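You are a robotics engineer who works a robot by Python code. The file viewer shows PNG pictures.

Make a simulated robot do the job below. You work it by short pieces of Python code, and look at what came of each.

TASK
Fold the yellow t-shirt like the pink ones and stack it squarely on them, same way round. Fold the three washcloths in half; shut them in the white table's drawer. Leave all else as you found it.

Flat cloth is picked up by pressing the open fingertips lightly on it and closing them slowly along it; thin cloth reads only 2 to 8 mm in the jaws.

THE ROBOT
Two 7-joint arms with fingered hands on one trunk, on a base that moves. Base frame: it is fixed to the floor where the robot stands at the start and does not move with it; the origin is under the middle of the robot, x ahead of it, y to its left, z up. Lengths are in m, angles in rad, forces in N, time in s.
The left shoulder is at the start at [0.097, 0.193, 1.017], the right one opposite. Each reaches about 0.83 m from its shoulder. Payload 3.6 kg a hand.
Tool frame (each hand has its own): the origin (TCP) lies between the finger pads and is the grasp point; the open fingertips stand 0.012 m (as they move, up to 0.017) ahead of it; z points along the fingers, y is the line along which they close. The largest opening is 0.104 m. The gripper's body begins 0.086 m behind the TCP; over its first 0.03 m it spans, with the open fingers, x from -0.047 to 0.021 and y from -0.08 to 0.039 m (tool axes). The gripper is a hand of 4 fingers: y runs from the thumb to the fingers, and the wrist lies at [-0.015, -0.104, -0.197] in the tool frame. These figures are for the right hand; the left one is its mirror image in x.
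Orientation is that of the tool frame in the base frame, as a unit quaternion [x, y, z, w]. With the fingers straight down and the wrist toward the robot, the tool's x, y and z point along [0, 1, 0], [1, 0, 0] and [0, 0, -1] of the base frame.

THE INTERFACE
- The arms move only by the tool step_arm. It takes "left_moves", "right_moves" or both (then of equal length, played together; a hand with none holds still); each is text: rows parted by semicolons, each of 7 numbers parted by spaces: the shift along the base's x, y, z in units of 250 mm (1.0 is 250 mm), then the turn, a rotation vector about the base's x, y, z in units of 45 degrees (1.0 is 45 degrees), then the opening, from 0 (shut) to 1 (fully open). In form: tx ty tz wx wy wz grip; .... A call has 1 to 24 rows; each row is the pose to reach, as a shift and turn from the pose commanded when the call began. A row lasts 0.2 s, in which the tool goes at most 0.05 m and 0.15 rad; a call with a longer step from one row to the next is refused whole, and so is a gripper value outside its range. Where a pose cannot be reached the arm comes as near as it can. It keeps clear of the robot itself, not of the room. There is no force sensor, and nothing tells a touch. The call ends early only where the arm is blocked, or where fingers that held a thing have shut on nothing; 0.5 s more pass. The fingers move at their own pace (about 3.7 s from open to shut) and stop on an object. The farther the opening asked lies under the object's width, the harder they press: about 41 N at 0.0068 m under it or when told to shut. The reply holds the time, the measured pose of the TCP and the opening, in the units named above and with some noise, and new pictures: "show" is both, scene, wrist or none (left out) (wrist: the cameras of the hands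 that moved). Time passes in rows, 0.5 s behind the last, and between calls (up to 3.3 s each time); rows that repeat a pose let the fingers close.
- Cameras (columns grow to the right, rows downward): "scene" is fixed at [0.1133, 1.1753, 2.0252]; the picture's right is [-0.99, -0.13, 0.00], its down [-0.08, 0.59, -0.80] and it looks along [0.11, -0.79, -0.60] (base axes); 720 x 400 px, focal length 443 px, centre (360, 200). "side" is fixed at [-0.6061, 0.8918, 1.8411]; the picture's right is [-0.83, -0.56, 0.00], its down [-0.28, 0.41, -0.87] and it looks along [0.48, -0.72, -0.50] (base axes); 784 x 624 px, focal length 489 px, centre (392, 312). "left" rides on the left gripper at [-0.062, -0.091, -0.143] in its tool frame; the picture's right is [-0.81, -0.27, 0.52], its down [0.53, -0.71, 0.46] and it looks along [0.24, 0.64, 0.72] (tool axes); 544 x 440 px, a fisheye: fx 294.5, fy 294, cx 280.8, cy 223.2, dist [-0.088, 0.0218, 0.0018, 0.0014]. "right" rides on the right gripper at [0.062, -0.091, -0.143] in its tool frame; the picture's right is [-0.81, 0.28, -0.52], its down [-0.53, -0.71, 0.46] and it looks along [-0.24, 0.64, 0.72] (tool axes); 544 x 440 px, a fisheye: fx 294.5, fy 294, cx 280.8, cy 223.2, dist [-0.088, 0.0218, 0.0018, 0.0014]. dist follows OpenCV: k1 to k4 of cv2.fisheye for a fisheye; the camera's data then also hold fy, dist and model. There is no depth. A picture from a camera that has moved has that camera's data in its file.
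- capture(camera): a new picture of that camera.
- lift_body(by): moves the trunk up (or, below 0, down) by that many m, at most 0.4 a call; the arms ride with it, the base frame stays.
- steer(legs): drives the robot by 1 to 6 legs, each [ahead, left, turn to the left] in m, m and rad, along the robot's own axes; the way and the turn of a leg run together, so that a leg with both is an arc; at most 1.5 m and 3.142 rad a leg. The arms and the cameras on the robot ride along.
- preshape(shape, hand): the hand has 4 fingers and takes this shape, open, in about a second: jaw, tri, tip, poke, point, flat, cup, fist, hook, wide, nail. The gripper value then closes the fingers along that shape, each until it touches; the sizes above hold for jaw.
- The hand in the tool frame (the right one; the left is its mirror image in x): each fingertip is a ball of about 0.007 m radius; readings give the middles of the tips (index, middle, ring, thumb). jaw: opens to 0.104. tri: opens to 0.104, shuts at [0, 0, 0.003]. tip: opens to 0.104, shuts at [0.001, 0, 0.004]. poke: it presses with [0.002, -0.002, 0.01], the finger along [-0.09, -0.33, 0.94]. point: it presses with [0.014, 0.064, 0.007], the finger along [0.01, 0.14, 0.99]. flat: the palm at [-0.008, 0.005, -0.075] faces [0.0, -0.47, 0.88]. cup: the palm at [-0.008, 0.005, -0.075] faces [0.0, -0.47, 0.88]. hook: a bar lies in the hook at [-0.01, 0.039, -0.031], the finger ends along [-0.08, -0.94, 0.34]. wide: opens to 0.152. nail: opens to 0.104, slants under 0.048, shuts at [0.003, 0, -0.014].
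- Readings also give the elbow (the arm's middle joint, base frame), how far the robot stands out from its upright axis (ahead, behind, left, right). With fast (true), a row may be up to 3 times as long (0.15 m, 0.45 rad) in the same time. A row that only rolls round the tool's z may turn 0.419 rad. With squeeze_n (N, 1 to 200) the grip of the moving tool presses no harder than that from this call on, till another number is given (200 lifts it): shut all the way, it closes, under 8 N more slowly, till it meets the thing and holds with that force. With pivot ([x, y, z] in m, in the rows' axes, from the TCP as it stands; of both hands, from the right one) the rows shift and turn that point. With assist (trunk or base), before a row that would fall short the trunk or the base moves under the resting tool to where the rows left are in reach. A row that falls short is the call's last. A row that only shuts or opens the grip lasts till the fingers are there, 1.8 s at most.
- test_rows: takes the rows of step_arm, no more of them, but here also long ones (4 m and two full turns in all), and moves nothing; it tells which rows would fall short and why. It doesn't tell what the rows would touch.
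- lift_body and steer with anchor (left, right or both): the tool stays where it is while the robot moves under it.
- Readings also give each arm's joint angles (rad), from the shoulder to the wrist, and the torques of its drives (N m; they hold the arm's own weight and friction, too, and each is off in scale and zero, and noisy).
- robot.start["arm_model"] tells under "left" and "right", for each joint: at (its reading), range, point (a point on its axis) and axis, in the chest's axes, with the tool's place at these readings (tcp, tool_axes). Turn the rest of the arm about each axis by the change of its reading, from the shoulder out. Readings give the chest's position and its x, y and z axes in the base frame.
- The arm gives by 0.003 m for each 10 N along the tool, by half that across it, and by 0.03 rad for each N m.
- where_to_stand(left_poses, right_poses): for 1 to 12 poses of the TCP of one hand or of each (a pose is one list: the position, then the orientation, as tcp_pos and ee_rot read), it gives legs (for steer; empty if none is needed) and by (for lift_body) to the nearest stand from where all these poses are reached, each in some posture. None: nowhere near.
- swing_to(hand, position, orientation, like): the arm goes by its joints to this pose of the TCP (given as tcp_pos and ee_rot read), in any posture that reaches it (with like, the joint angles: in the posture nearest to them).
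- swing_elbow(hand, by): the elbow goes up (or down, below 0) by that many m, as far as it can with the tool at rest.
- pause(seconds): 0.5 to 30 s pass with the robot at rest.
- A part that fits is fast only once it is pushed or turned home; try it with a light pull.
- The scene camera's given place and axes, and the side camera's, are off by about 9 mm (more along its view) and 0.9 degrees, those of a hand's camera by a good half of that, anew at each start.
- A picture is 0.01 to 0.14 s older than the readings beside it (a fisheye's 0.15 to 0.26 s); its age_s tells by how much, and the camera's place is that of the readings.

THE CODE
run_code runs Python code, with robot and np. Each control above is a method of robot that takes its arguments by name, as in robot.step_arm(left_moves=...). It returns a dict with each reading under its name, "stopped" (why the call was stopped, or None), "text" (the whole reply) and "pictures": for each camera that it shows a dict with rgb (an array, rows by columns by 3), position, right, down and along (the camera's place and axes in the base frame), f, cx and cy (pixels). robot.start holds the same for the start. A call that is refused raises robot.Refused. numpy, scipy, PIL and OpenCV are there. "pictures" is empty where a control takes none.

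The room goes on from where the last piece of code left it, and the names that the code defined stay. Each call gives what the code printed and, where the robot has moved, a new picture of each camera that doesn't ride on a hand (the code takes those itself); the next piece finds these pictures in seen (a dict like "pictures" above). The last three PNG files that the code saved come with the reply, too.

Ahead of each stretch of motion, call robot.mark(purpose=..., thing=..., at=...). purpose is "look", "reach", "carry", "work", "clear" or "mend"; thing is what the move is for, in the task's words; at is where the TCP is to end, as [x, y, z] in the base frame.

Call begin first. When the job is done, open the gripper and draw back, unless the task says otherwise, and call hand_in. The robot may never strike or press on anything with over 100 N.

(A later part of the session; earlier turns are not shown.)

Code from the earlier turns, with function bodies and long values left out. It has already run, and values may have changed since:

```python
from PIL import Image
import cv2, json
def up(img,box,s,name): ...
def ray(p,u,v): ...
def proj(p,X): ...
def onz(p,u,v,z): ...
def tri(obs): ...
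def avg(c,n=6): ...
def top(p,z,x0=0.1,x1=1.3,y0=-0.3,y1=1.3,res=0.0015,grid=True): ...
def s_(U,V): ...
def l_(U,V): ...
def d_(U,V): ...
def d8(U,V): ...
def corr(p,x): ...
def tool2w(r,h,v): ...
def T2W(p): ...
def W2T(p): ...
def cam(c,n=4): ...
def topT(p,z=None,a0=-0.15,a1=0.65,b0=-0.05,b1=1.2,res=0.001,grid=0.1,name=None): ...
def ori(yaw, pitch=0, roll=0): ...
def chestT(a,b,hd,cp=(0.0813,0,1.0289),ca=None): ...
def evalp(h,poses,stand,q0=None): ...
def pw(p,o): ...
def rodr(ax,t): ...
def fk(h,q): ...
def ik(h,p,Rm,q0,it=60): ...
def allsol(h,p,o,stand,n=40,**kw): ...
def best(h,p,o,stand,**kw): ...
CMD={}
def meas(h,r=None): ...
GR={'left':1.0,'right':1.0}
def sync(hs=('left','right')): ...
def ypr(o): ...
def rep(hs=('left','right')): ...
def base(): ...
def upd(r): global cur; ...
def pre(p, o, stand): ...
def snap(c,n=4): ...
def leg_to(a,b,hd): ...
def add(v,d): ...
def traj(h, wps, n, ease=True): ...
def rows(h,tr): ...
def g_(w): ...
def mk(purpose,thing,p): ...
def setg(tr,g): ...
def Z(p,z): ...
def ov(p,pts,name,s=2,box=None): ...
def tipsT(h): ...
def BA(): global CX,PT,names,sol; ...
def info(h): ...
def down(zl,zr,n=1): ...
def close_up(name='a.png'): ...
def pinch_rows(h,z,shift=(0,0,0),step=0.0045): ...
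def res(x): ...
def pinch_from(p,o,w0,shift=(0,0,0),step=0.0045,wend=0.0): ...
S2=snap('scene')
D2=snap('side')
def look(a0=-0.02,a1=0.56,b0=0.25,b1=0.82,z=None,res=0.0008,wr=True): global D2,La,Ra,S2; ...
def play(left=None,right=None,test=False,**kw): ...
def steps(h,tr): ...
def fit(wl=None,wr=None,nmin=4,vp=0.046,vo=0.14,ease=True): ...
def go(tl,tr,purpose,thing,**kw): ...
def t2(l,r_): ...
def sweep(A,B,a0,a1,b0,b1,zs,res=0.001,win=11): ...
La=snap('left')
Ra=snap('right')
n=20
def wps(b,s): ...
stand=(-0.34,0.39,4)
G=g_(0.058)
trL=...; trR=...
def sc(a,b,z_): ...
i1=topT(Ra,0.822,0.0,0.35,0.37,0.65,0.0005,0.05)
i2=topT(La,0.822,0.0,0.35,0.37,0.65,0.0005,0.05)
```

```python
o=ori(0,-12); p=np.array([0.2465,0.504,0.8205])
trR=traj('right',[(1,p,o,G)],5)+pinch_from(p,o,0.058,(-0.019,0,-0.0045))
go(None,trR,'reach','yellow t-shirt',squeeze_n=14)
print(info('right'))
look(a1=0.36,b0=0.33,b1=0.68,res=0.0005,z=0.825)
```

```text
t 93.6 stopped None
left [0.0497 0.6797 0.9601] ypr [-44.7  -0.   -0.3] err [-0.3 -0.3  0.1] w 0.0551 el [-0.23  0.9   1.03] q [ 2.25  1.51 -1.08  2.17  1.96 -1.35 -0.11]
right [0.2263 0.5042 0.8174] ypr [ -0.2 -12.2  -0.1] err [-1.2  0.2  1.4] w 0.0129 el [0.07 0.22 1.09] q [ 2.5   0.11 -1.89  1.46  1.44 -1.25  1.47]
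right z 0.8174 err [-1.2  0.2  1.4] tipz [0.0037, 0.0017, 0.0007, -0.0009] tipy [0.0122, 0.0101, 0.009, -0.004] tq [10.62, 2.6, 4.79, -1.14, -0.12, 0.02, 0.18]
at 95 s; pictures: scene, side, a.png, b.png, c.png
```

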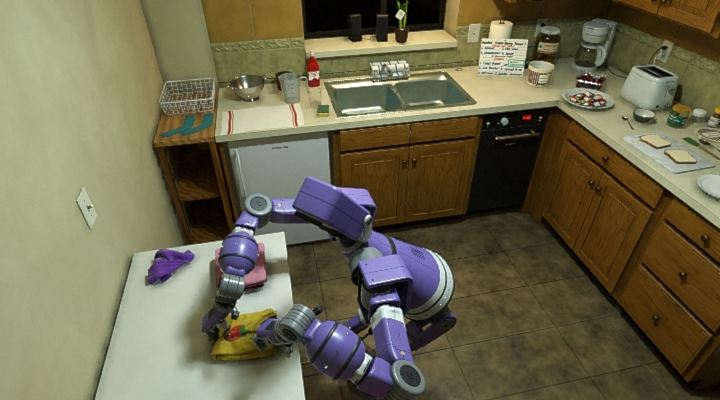

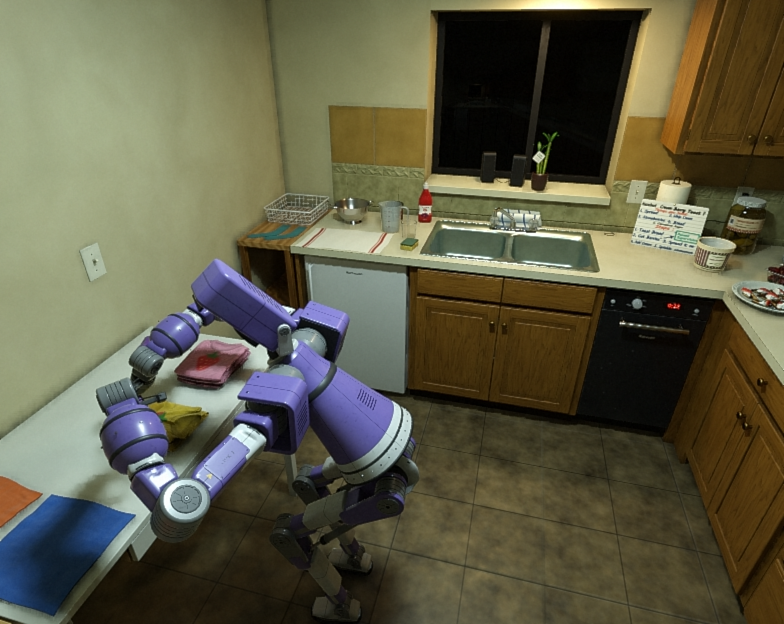

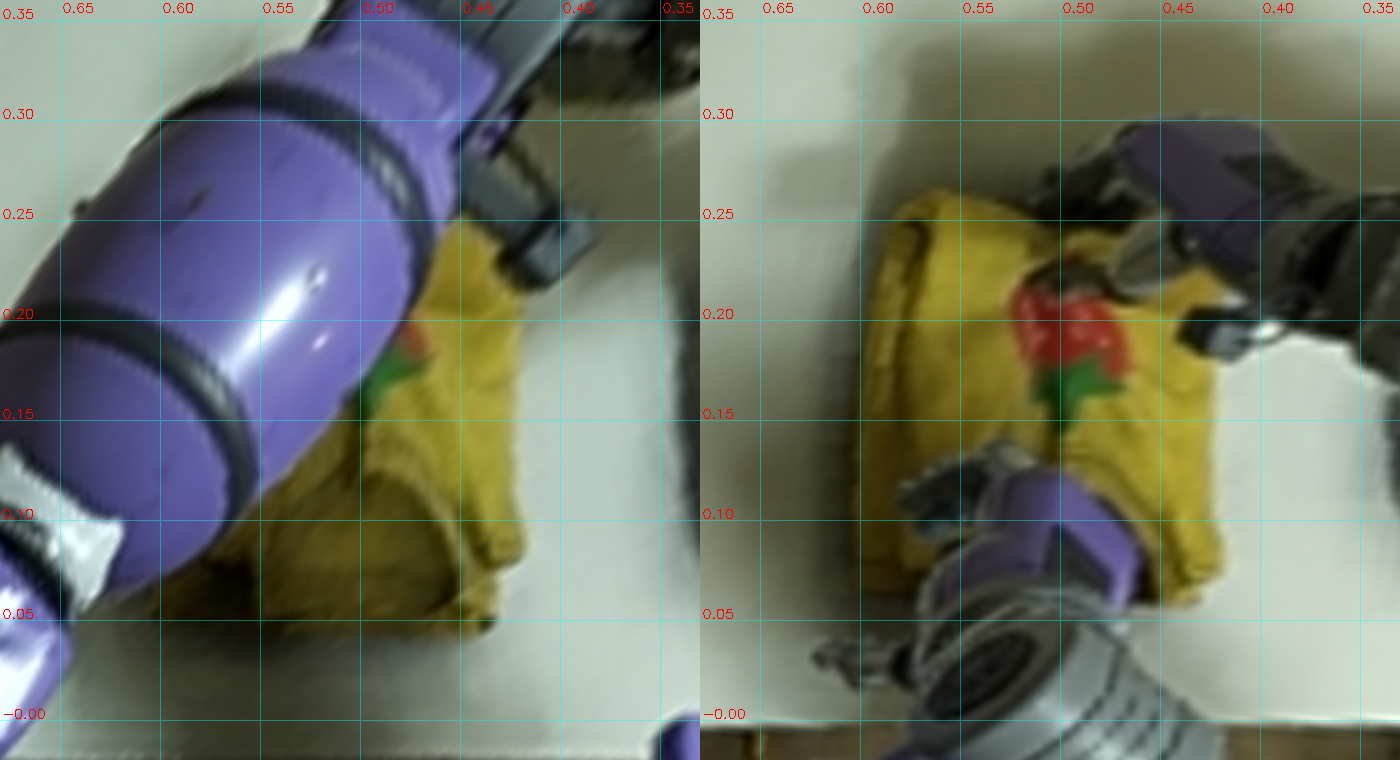

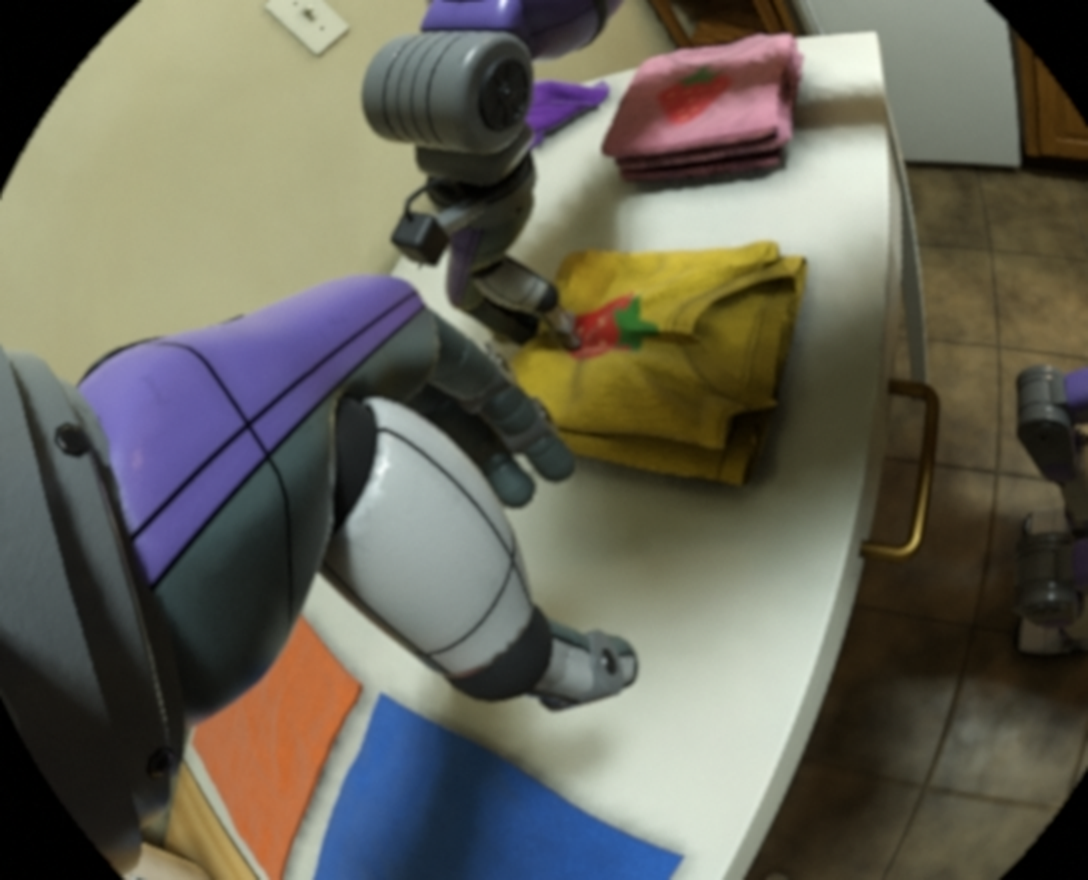

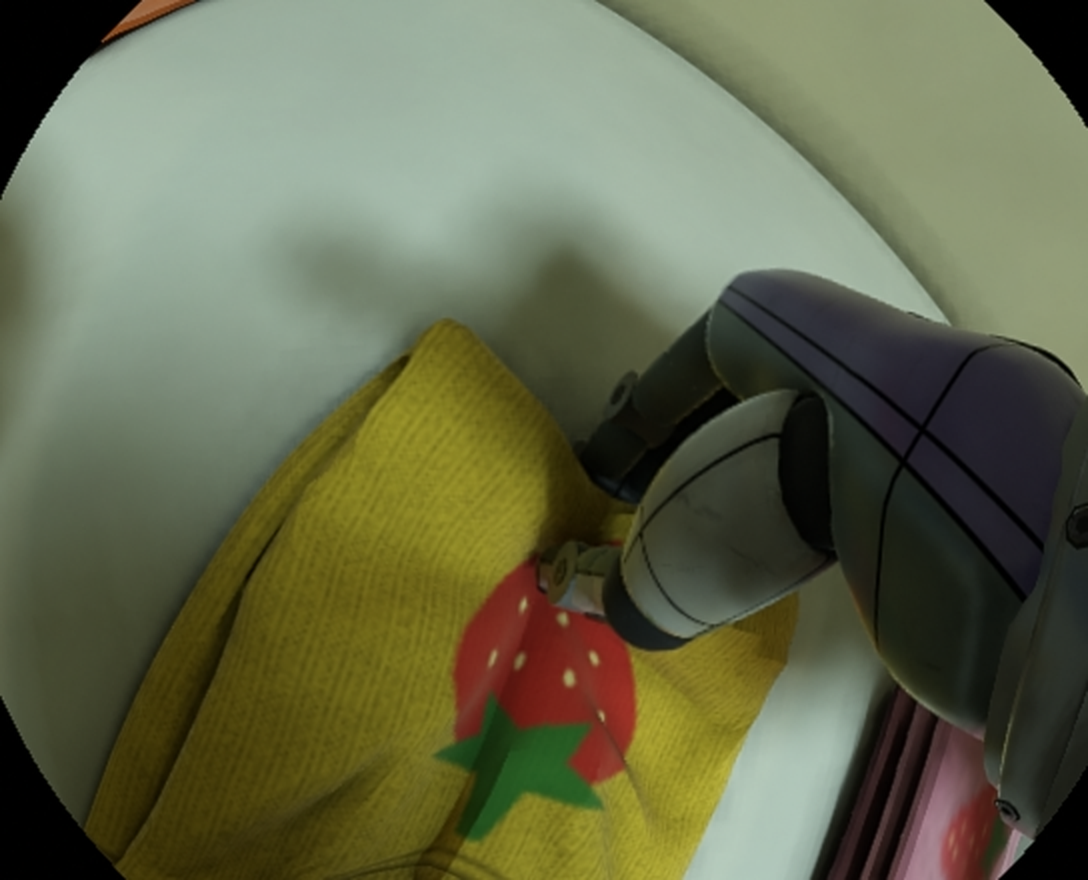

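```python
_,trR=fit(None,[(0.4,(0.218,0.504,0.865),ori(0,-10),0),(1,(0.170,0.504,0.945),ori(0,-6),0)],nmin=9)
go(None,trR,'carry','yellow t-shirt')
look(a1=0.36,b0=0.33,b1=0.68,res=0.0005,z=0.825)
up(S2['rgb'],(170,260,310,380),8,'a.png')
```

```text
t 97.2 stopped None
left [0.0499 0.6798 0.96  ] ypr [-44.7  -0.   -0.3] err [-0.1 -0.2  0. ] w 0.0551 el [-0.23  0.9   1.03] q [ 2.25  1.51 -1.08  2.17  1.96 -1.35 -0.11]
right [0.169  0.5042 0.9459] ypr [-0.2 -6.3 -0. ] err [-1.   0.2  0.9] w 0.0077 el [0.05 0.2  1.15] q [ 2.66  0.17 -1.63  1.67  1.47 -1.54  1.57]
at 99 s; pictures: scene, side, b.png, c.png, a.png
```

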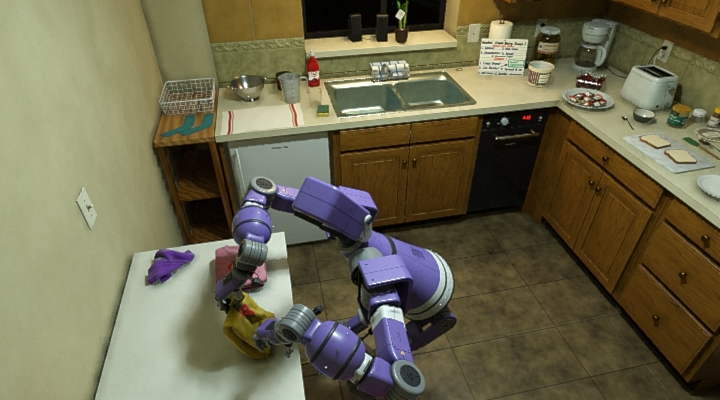

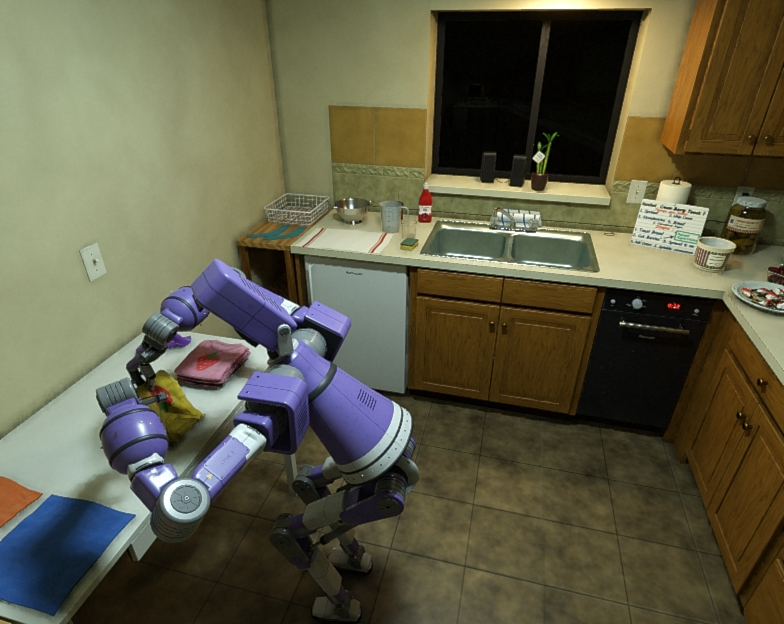

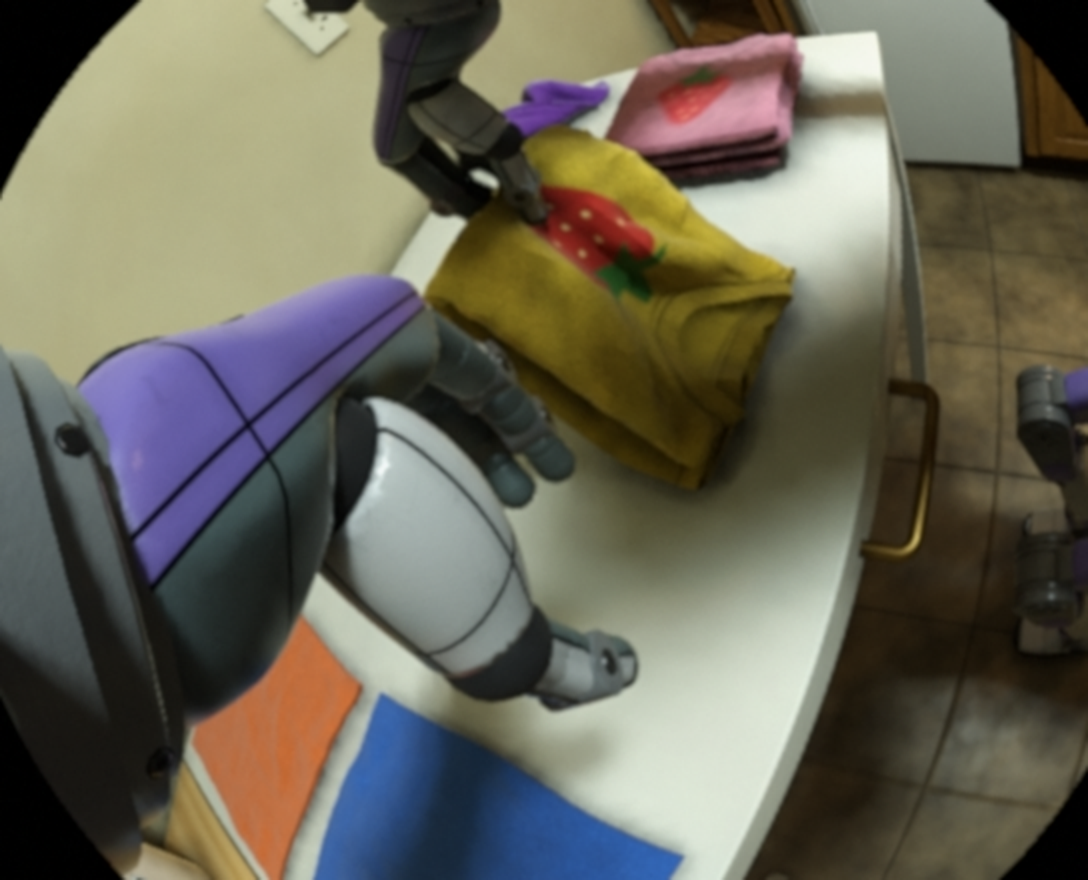

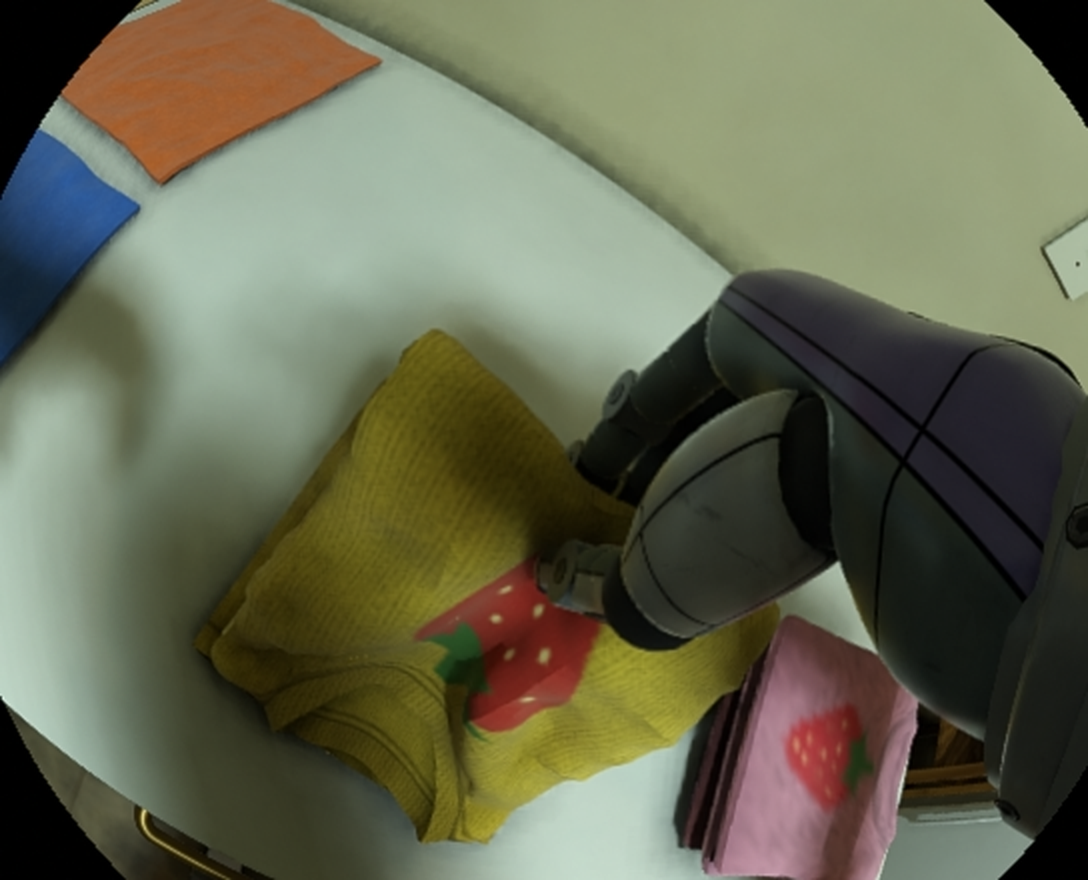

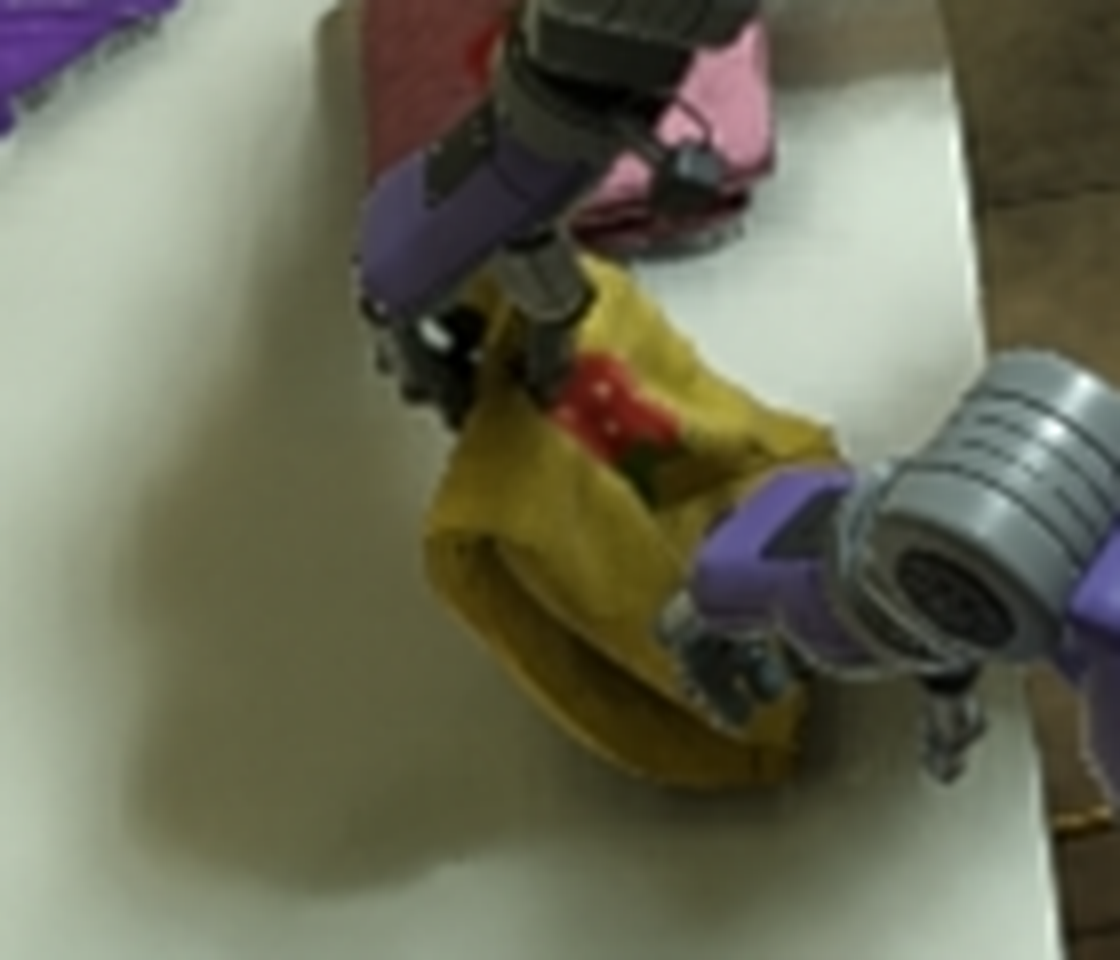

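```python
_,trR=fit(None,[(0.2,(0.145,0.50,1.02),ori(2,4),0),(0.38,(0.148,0.46,1.085),ori(15,12),0),(0.7,(0.165,0.31,1.10),ori(58,12),0),(1,(0.173,0.17,1.10),ori(90,12),0)],nmin=24)
print(steps('right',trR))
go(None,trR,'carry','yellow t-shirt')
look(a1=0.36,b0=0.0,b1=0.4,res=0.0005,z=0.855)
i1=cv2.resize(S2['rgb'][170:310,180:320],None,fx=5.5,fy=5.5,interpolation=cv2.INTER_CUBIC);i2=cv2.resize(D2['rgb'][260:400,140:280],None,fx=5.5,fy=5.5,interpolation=cv2.INTER_CUBIC)
Image.fromarray(np.hstack([i1,i2])).save('a.png')
```

```text
(np.float64(0.027899371746708812), 0.12440670989076992)
t 104.0 stopped None
left [0.0498 0.6796 0.9601] ypr [-44.7  -0.   -0.3] err [-0.2 -0.4  0.1] w 0.0551 el [-0.23  0.9   1.03] q [ 2.25  1.51 -1.08  2.17  1.96 -1.35 -0.11]
right [0.1714 0.1702 1.1008] ypr [90.1 12.3  0.1] err [-1.6  0.2  0.8] w 0.0077 el [-0.01 -0.02  1.07] q [ 2.38  0.93 -0.87  1.26  2.21 -1.87 -0.74]
at 109 s; pictures: scene, side, b.png, c.png, a.png
```

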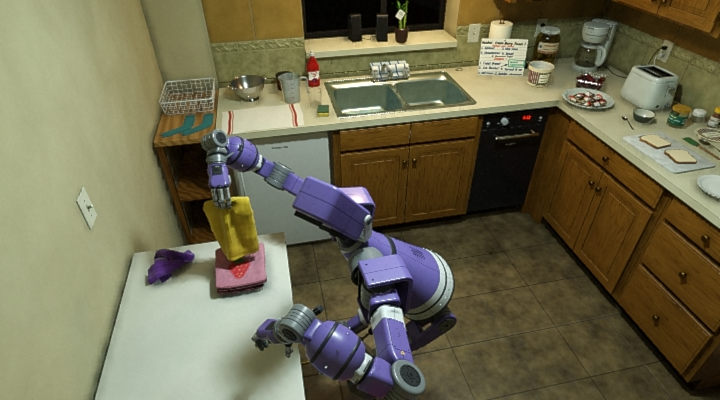

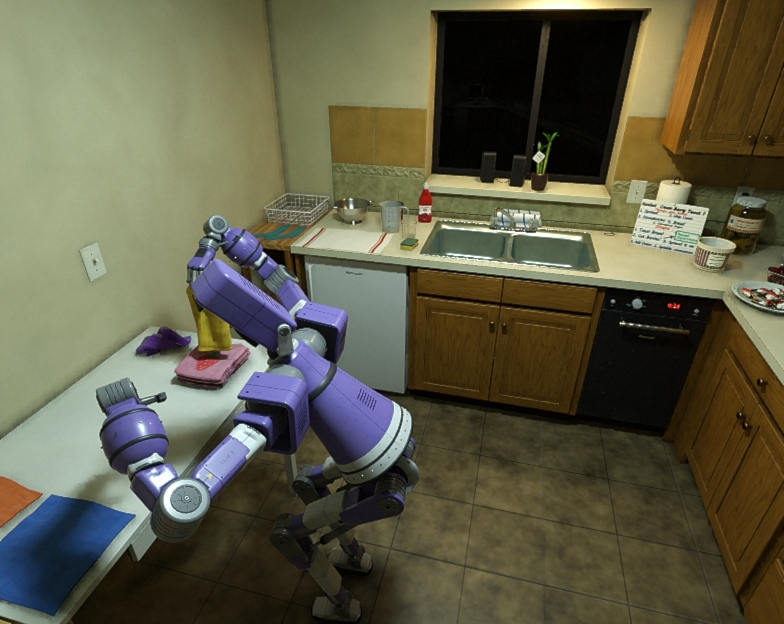

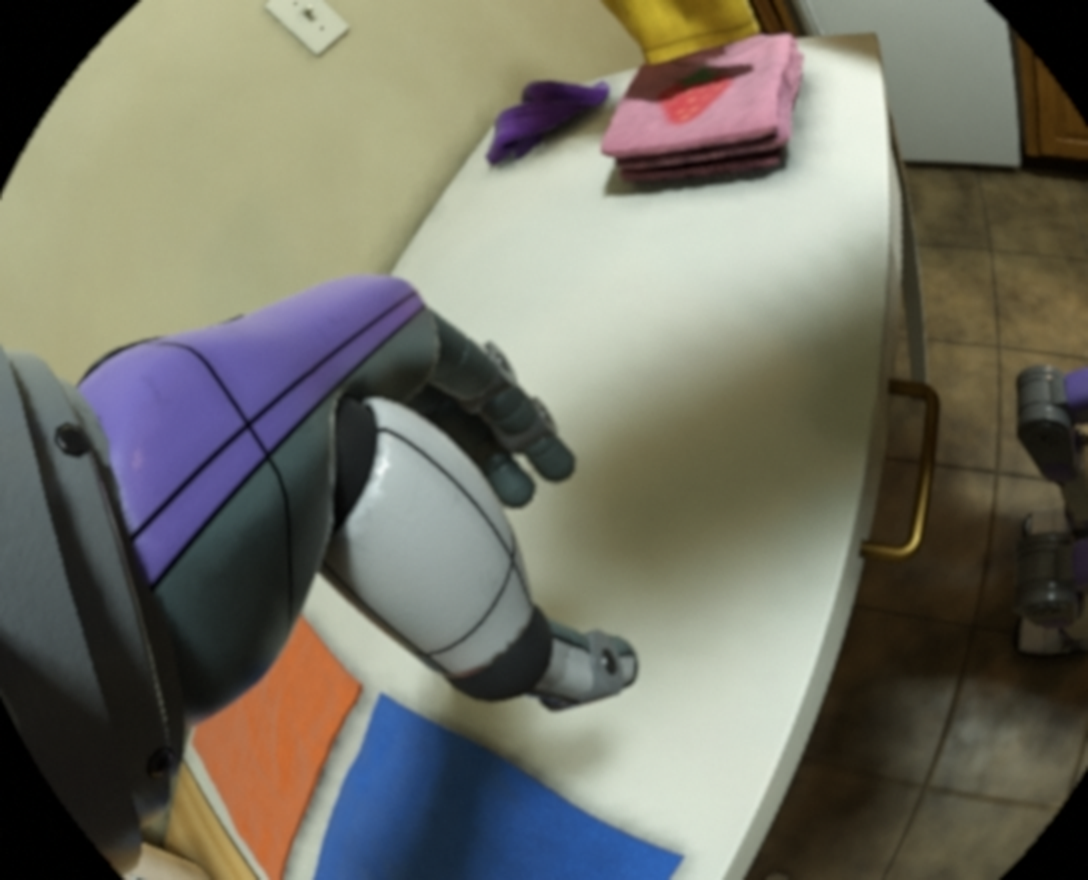

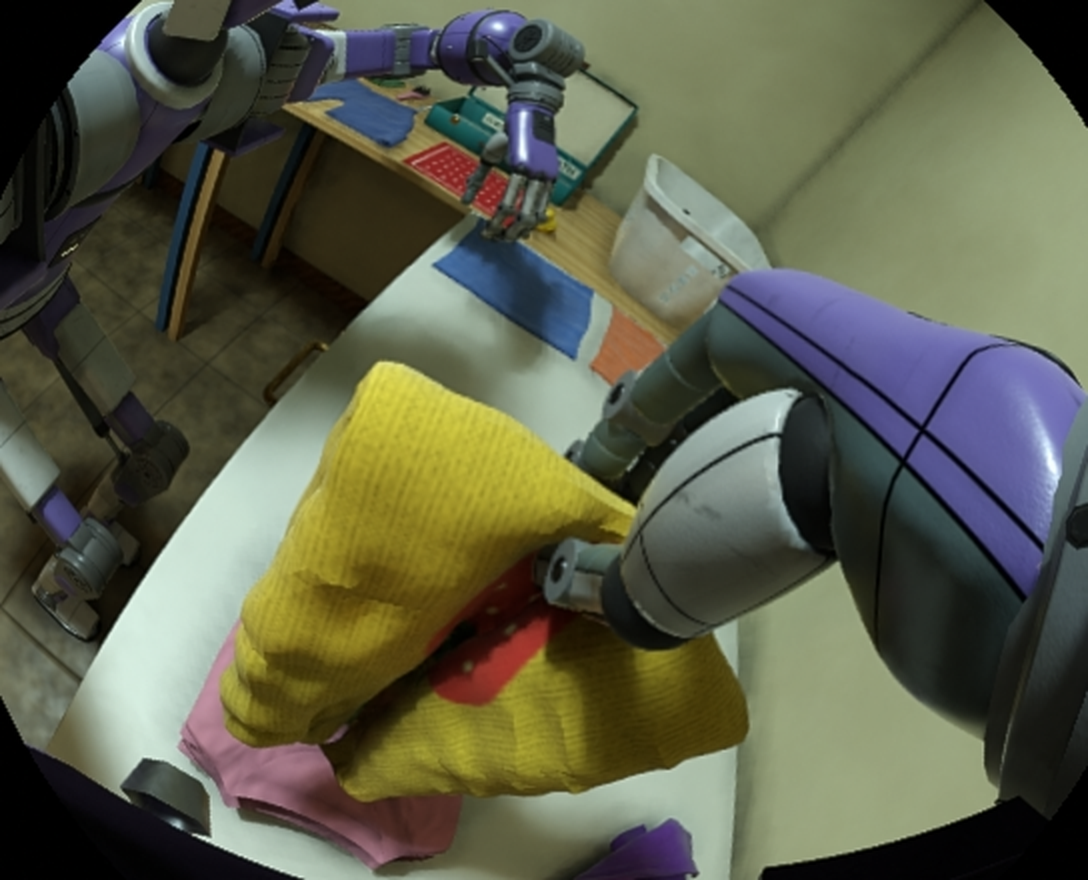

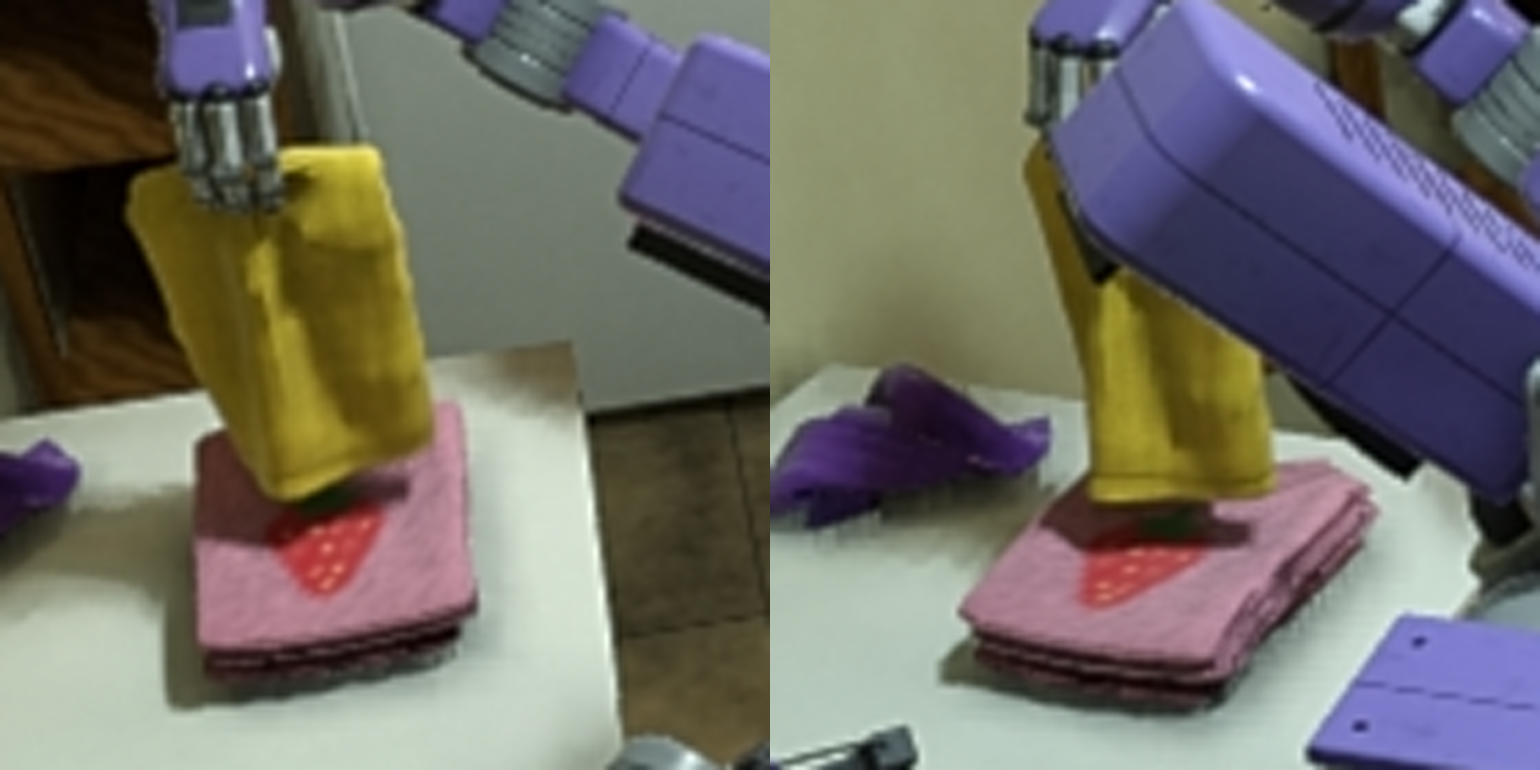

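```python
def s5(U,V):return (S2,180+U/5.5,170+V/5.5)
def d5(U,V):return (D2,140+(U-770)/5.5,260+V/5.5)
for nm,ob in dict(ridge=[s5(282,500),d5(1112,501),(La,652/2,62/2)],near=[s5(431,441),d5(1275,492),(La,758/2,30/2)]).items():
    X,e=tri(ob);print(nm,W2T(X),e)
for uv in [(245,742),(362,800),(330,742)]:
    print(uv,[W2T(onz(Ra,uv[0]/2,uv[1]/2,z_)).round(3) for z_ in (0.90,0.93)])
print('top near',W2T(tri([s5(372,149),(Ra,385/2,365/2)])[0]),'top far',W2T(tri([s5(131,190),(Ra,745/2,725/2)])[0]))
```

```text
ridge [0.1952 0.229  0.898 ] [0.0034, 0.0066, 0.0064]
near [0.0972 0.194  0.8974] [0.0031, 0.0025, 0.0033]
(245, 742) [array([0.118, 0.117, 0.9  ]), array([0.117, 0.111, 0.93 ])]
(362, 800) [array([0.188, 0.118, 0.9  ]), array([0.181, 0.112, 0.93 ])]
(330, 742) [array([0.161, 0.142, 0.9  ]), array([0.156, 0.134, 0.93 ])]
top near [0.1015 0.1722 1.1246] top far [0.2562 0.1439 1.0974]
at 109 s; pictures: none, as the robot has not moved
```

```python
A=0.170
_,t1=fit(None,[(0.6,(A,0.100,1.085),ori(90,12),0),(1,(A,0.072,1.056),ori(90,10),0)],nmin=8)
c0=CMD['right'];CMD['right']=t1[-1][:2]
t2_=traj('right',[(0.3,(A,0.12,1.047),ori(90,6),0),(0.65,(A,0.175,1.030),ori(90,0),0),(1,(A,0.228,0.995),ori(90,-6),0)],12);CMD['right']=c0
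go(None,t1+t2_,'carry','yellow t-shirt')
def look2():
    global S2,D2,La,Ra
    S2=snap('scene');D2=snap('side');La=snap('left');Ra=snap('right')
    i1=cv2.resize(S2['rgb'][200:310,190:300],None,fx=7,fy=7,interpolation=cv2.INTER_CUBIC);i2=cv2.resize(D2['rgb'][295:405,160:270],None,fx=7,fy=7,interpolation=cv2.INTER_CUBIC)
    Image.fromarray(np.hstack([i1,i2])).save('a.png');up(La['rgb'],(250,0,450,130),5,'b.png');up(Ra['rgb'],(0,0,544,440),2,'c.png')
look2()
```

```text
t 113.3 stopped None
left [0.0498 0.6797 0.9601] ypr [-44.8   0.   -0.2] err [-0.2 -0.3  0.1] w 0.0551 el [-0.23  0.9   1.03] q [ 2.26  1.5  -1.08  2.17  1.96 -1.36 -0.11]
right [0.1689 0.2291 0.9958] ypr [90.  -5.8  0.2] err [-1.1  1.1  0.8] w 0.0077 el [-0.   -0.01  1.04] q [ 2.29  0.91 -1.05  1.61  2.02 -1.72 -0.62]
at 114 s; pictures: scene, side, a.png, b.png, c.png
```

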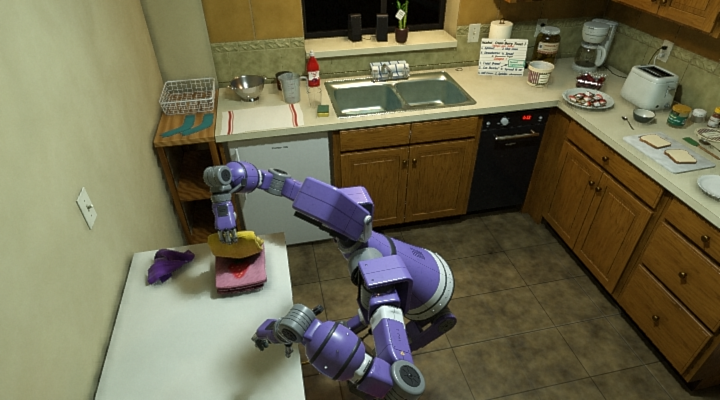

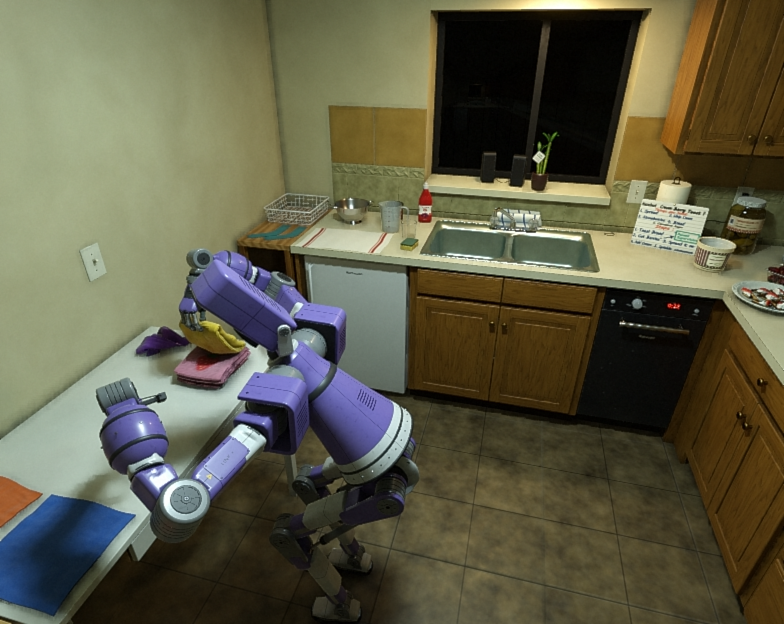

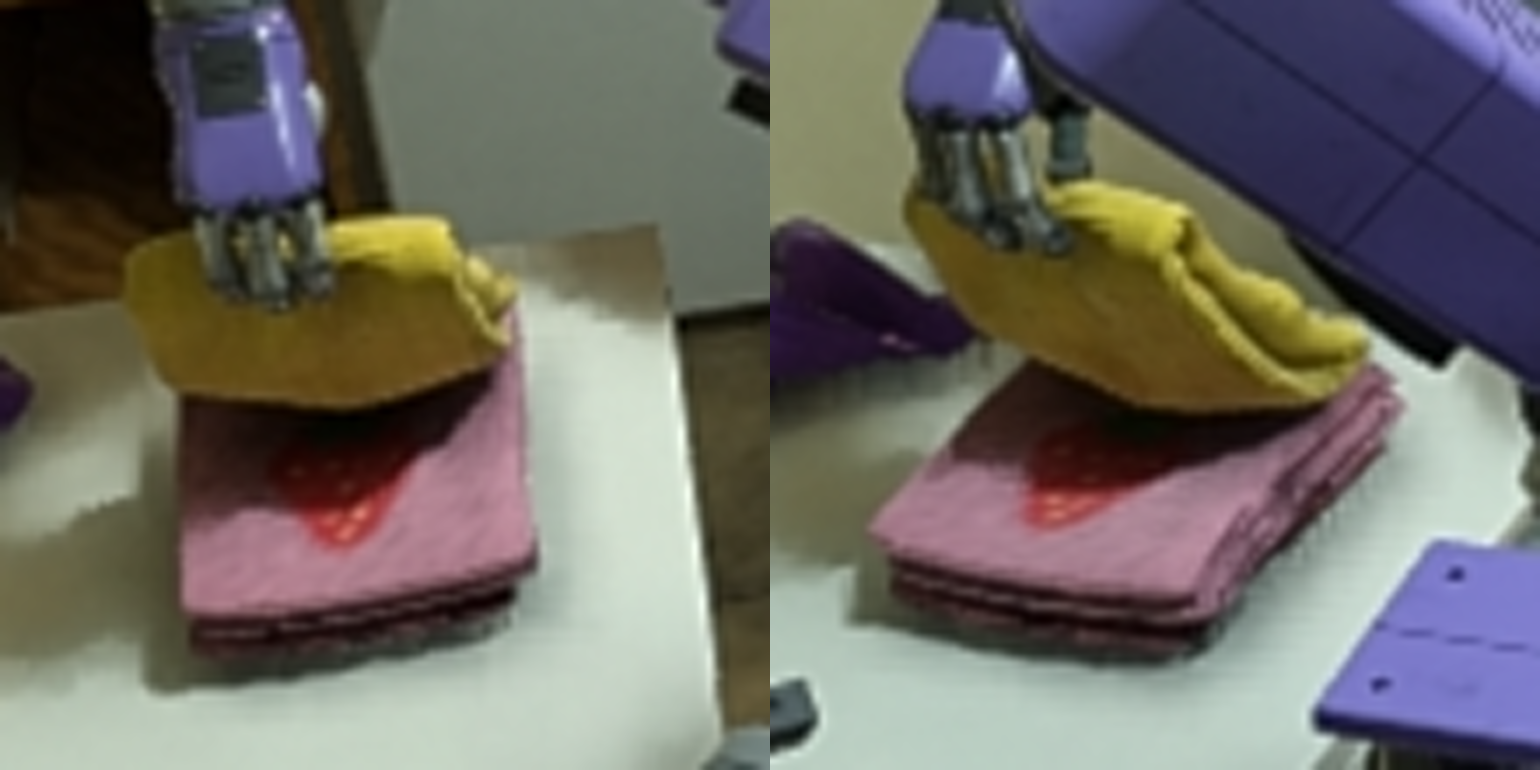

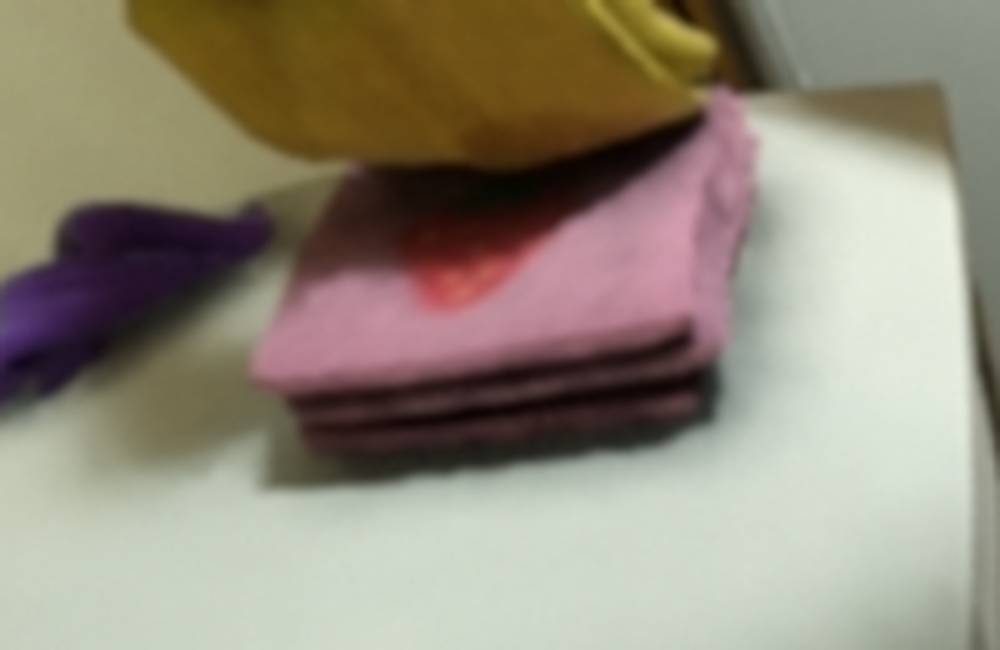

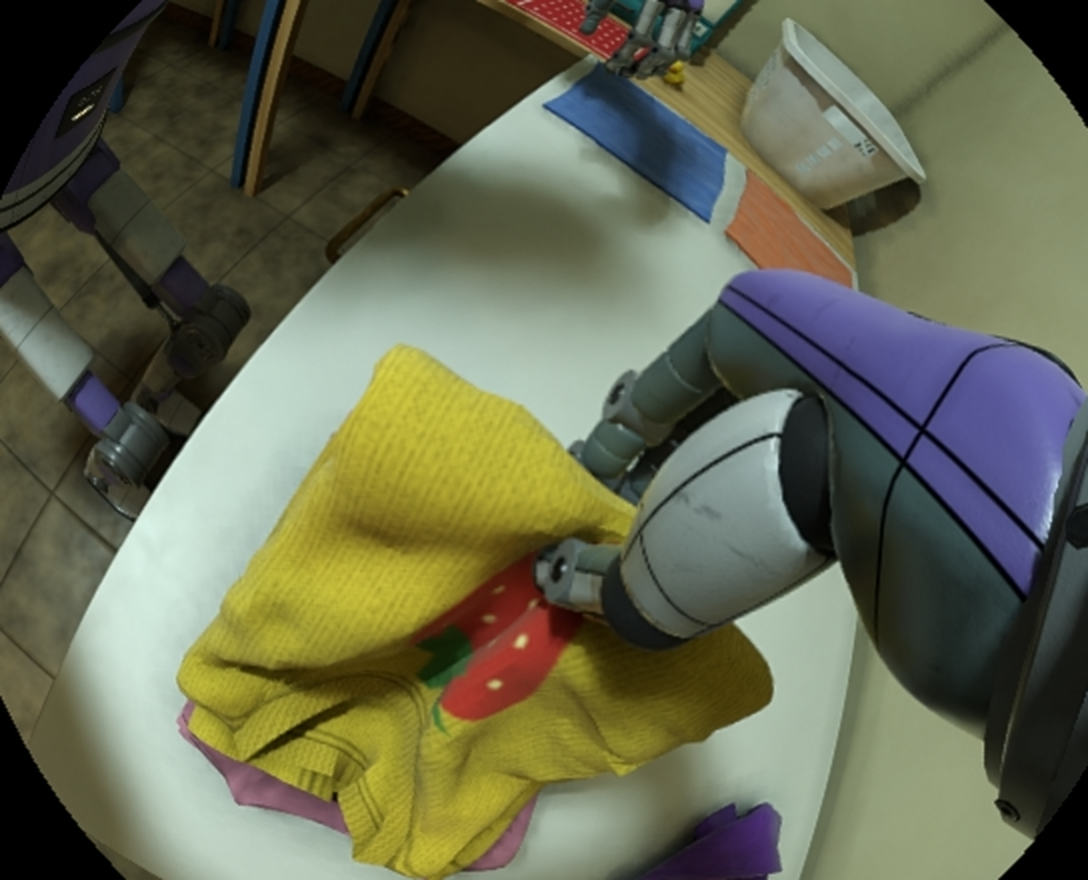

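```python
t2_=traj('right',[(0.5,(A,0.272,0.943),ori(90,-12),0),(1,(A,0.293,0.884),ori(90,-18),0)],11)
go(None,t2_,'carry','yellow t-shirt')
look2()
i1=topT(Ra,0.875,0.03,0.32,0.04,0.38,0.0005,0.05);i2=topT(S2,0.875,0.03,0.32,0.04,0.38,0.0005,0.05)
Image.fromarray(np.hstack([i1,i2])).save('b.png')
```

```text
t 116.4 stopped None
left [0.0497 0.6798 0.9601] ypr [-44.7   0.   -0.2] err [-0.3 -0.2  0.1] w 0.0551 el [-0.24  0.9   1.03] q [ 2.25  1.51 -1.09  2.17  1.96 -1.35 -0.11]
right [0.169  0.2932 0.8845] ypr [ 89.9 -18.    0.2] err [-1.   0.2  0.5] w 0.0077 el [0.03 0.03 1.01] q [ 2.17  0.76 -1.22  1.77  1.75 -1.59 -0.47]
at 117 s; pictures: scene, side, a.png, c.png, b.png
```

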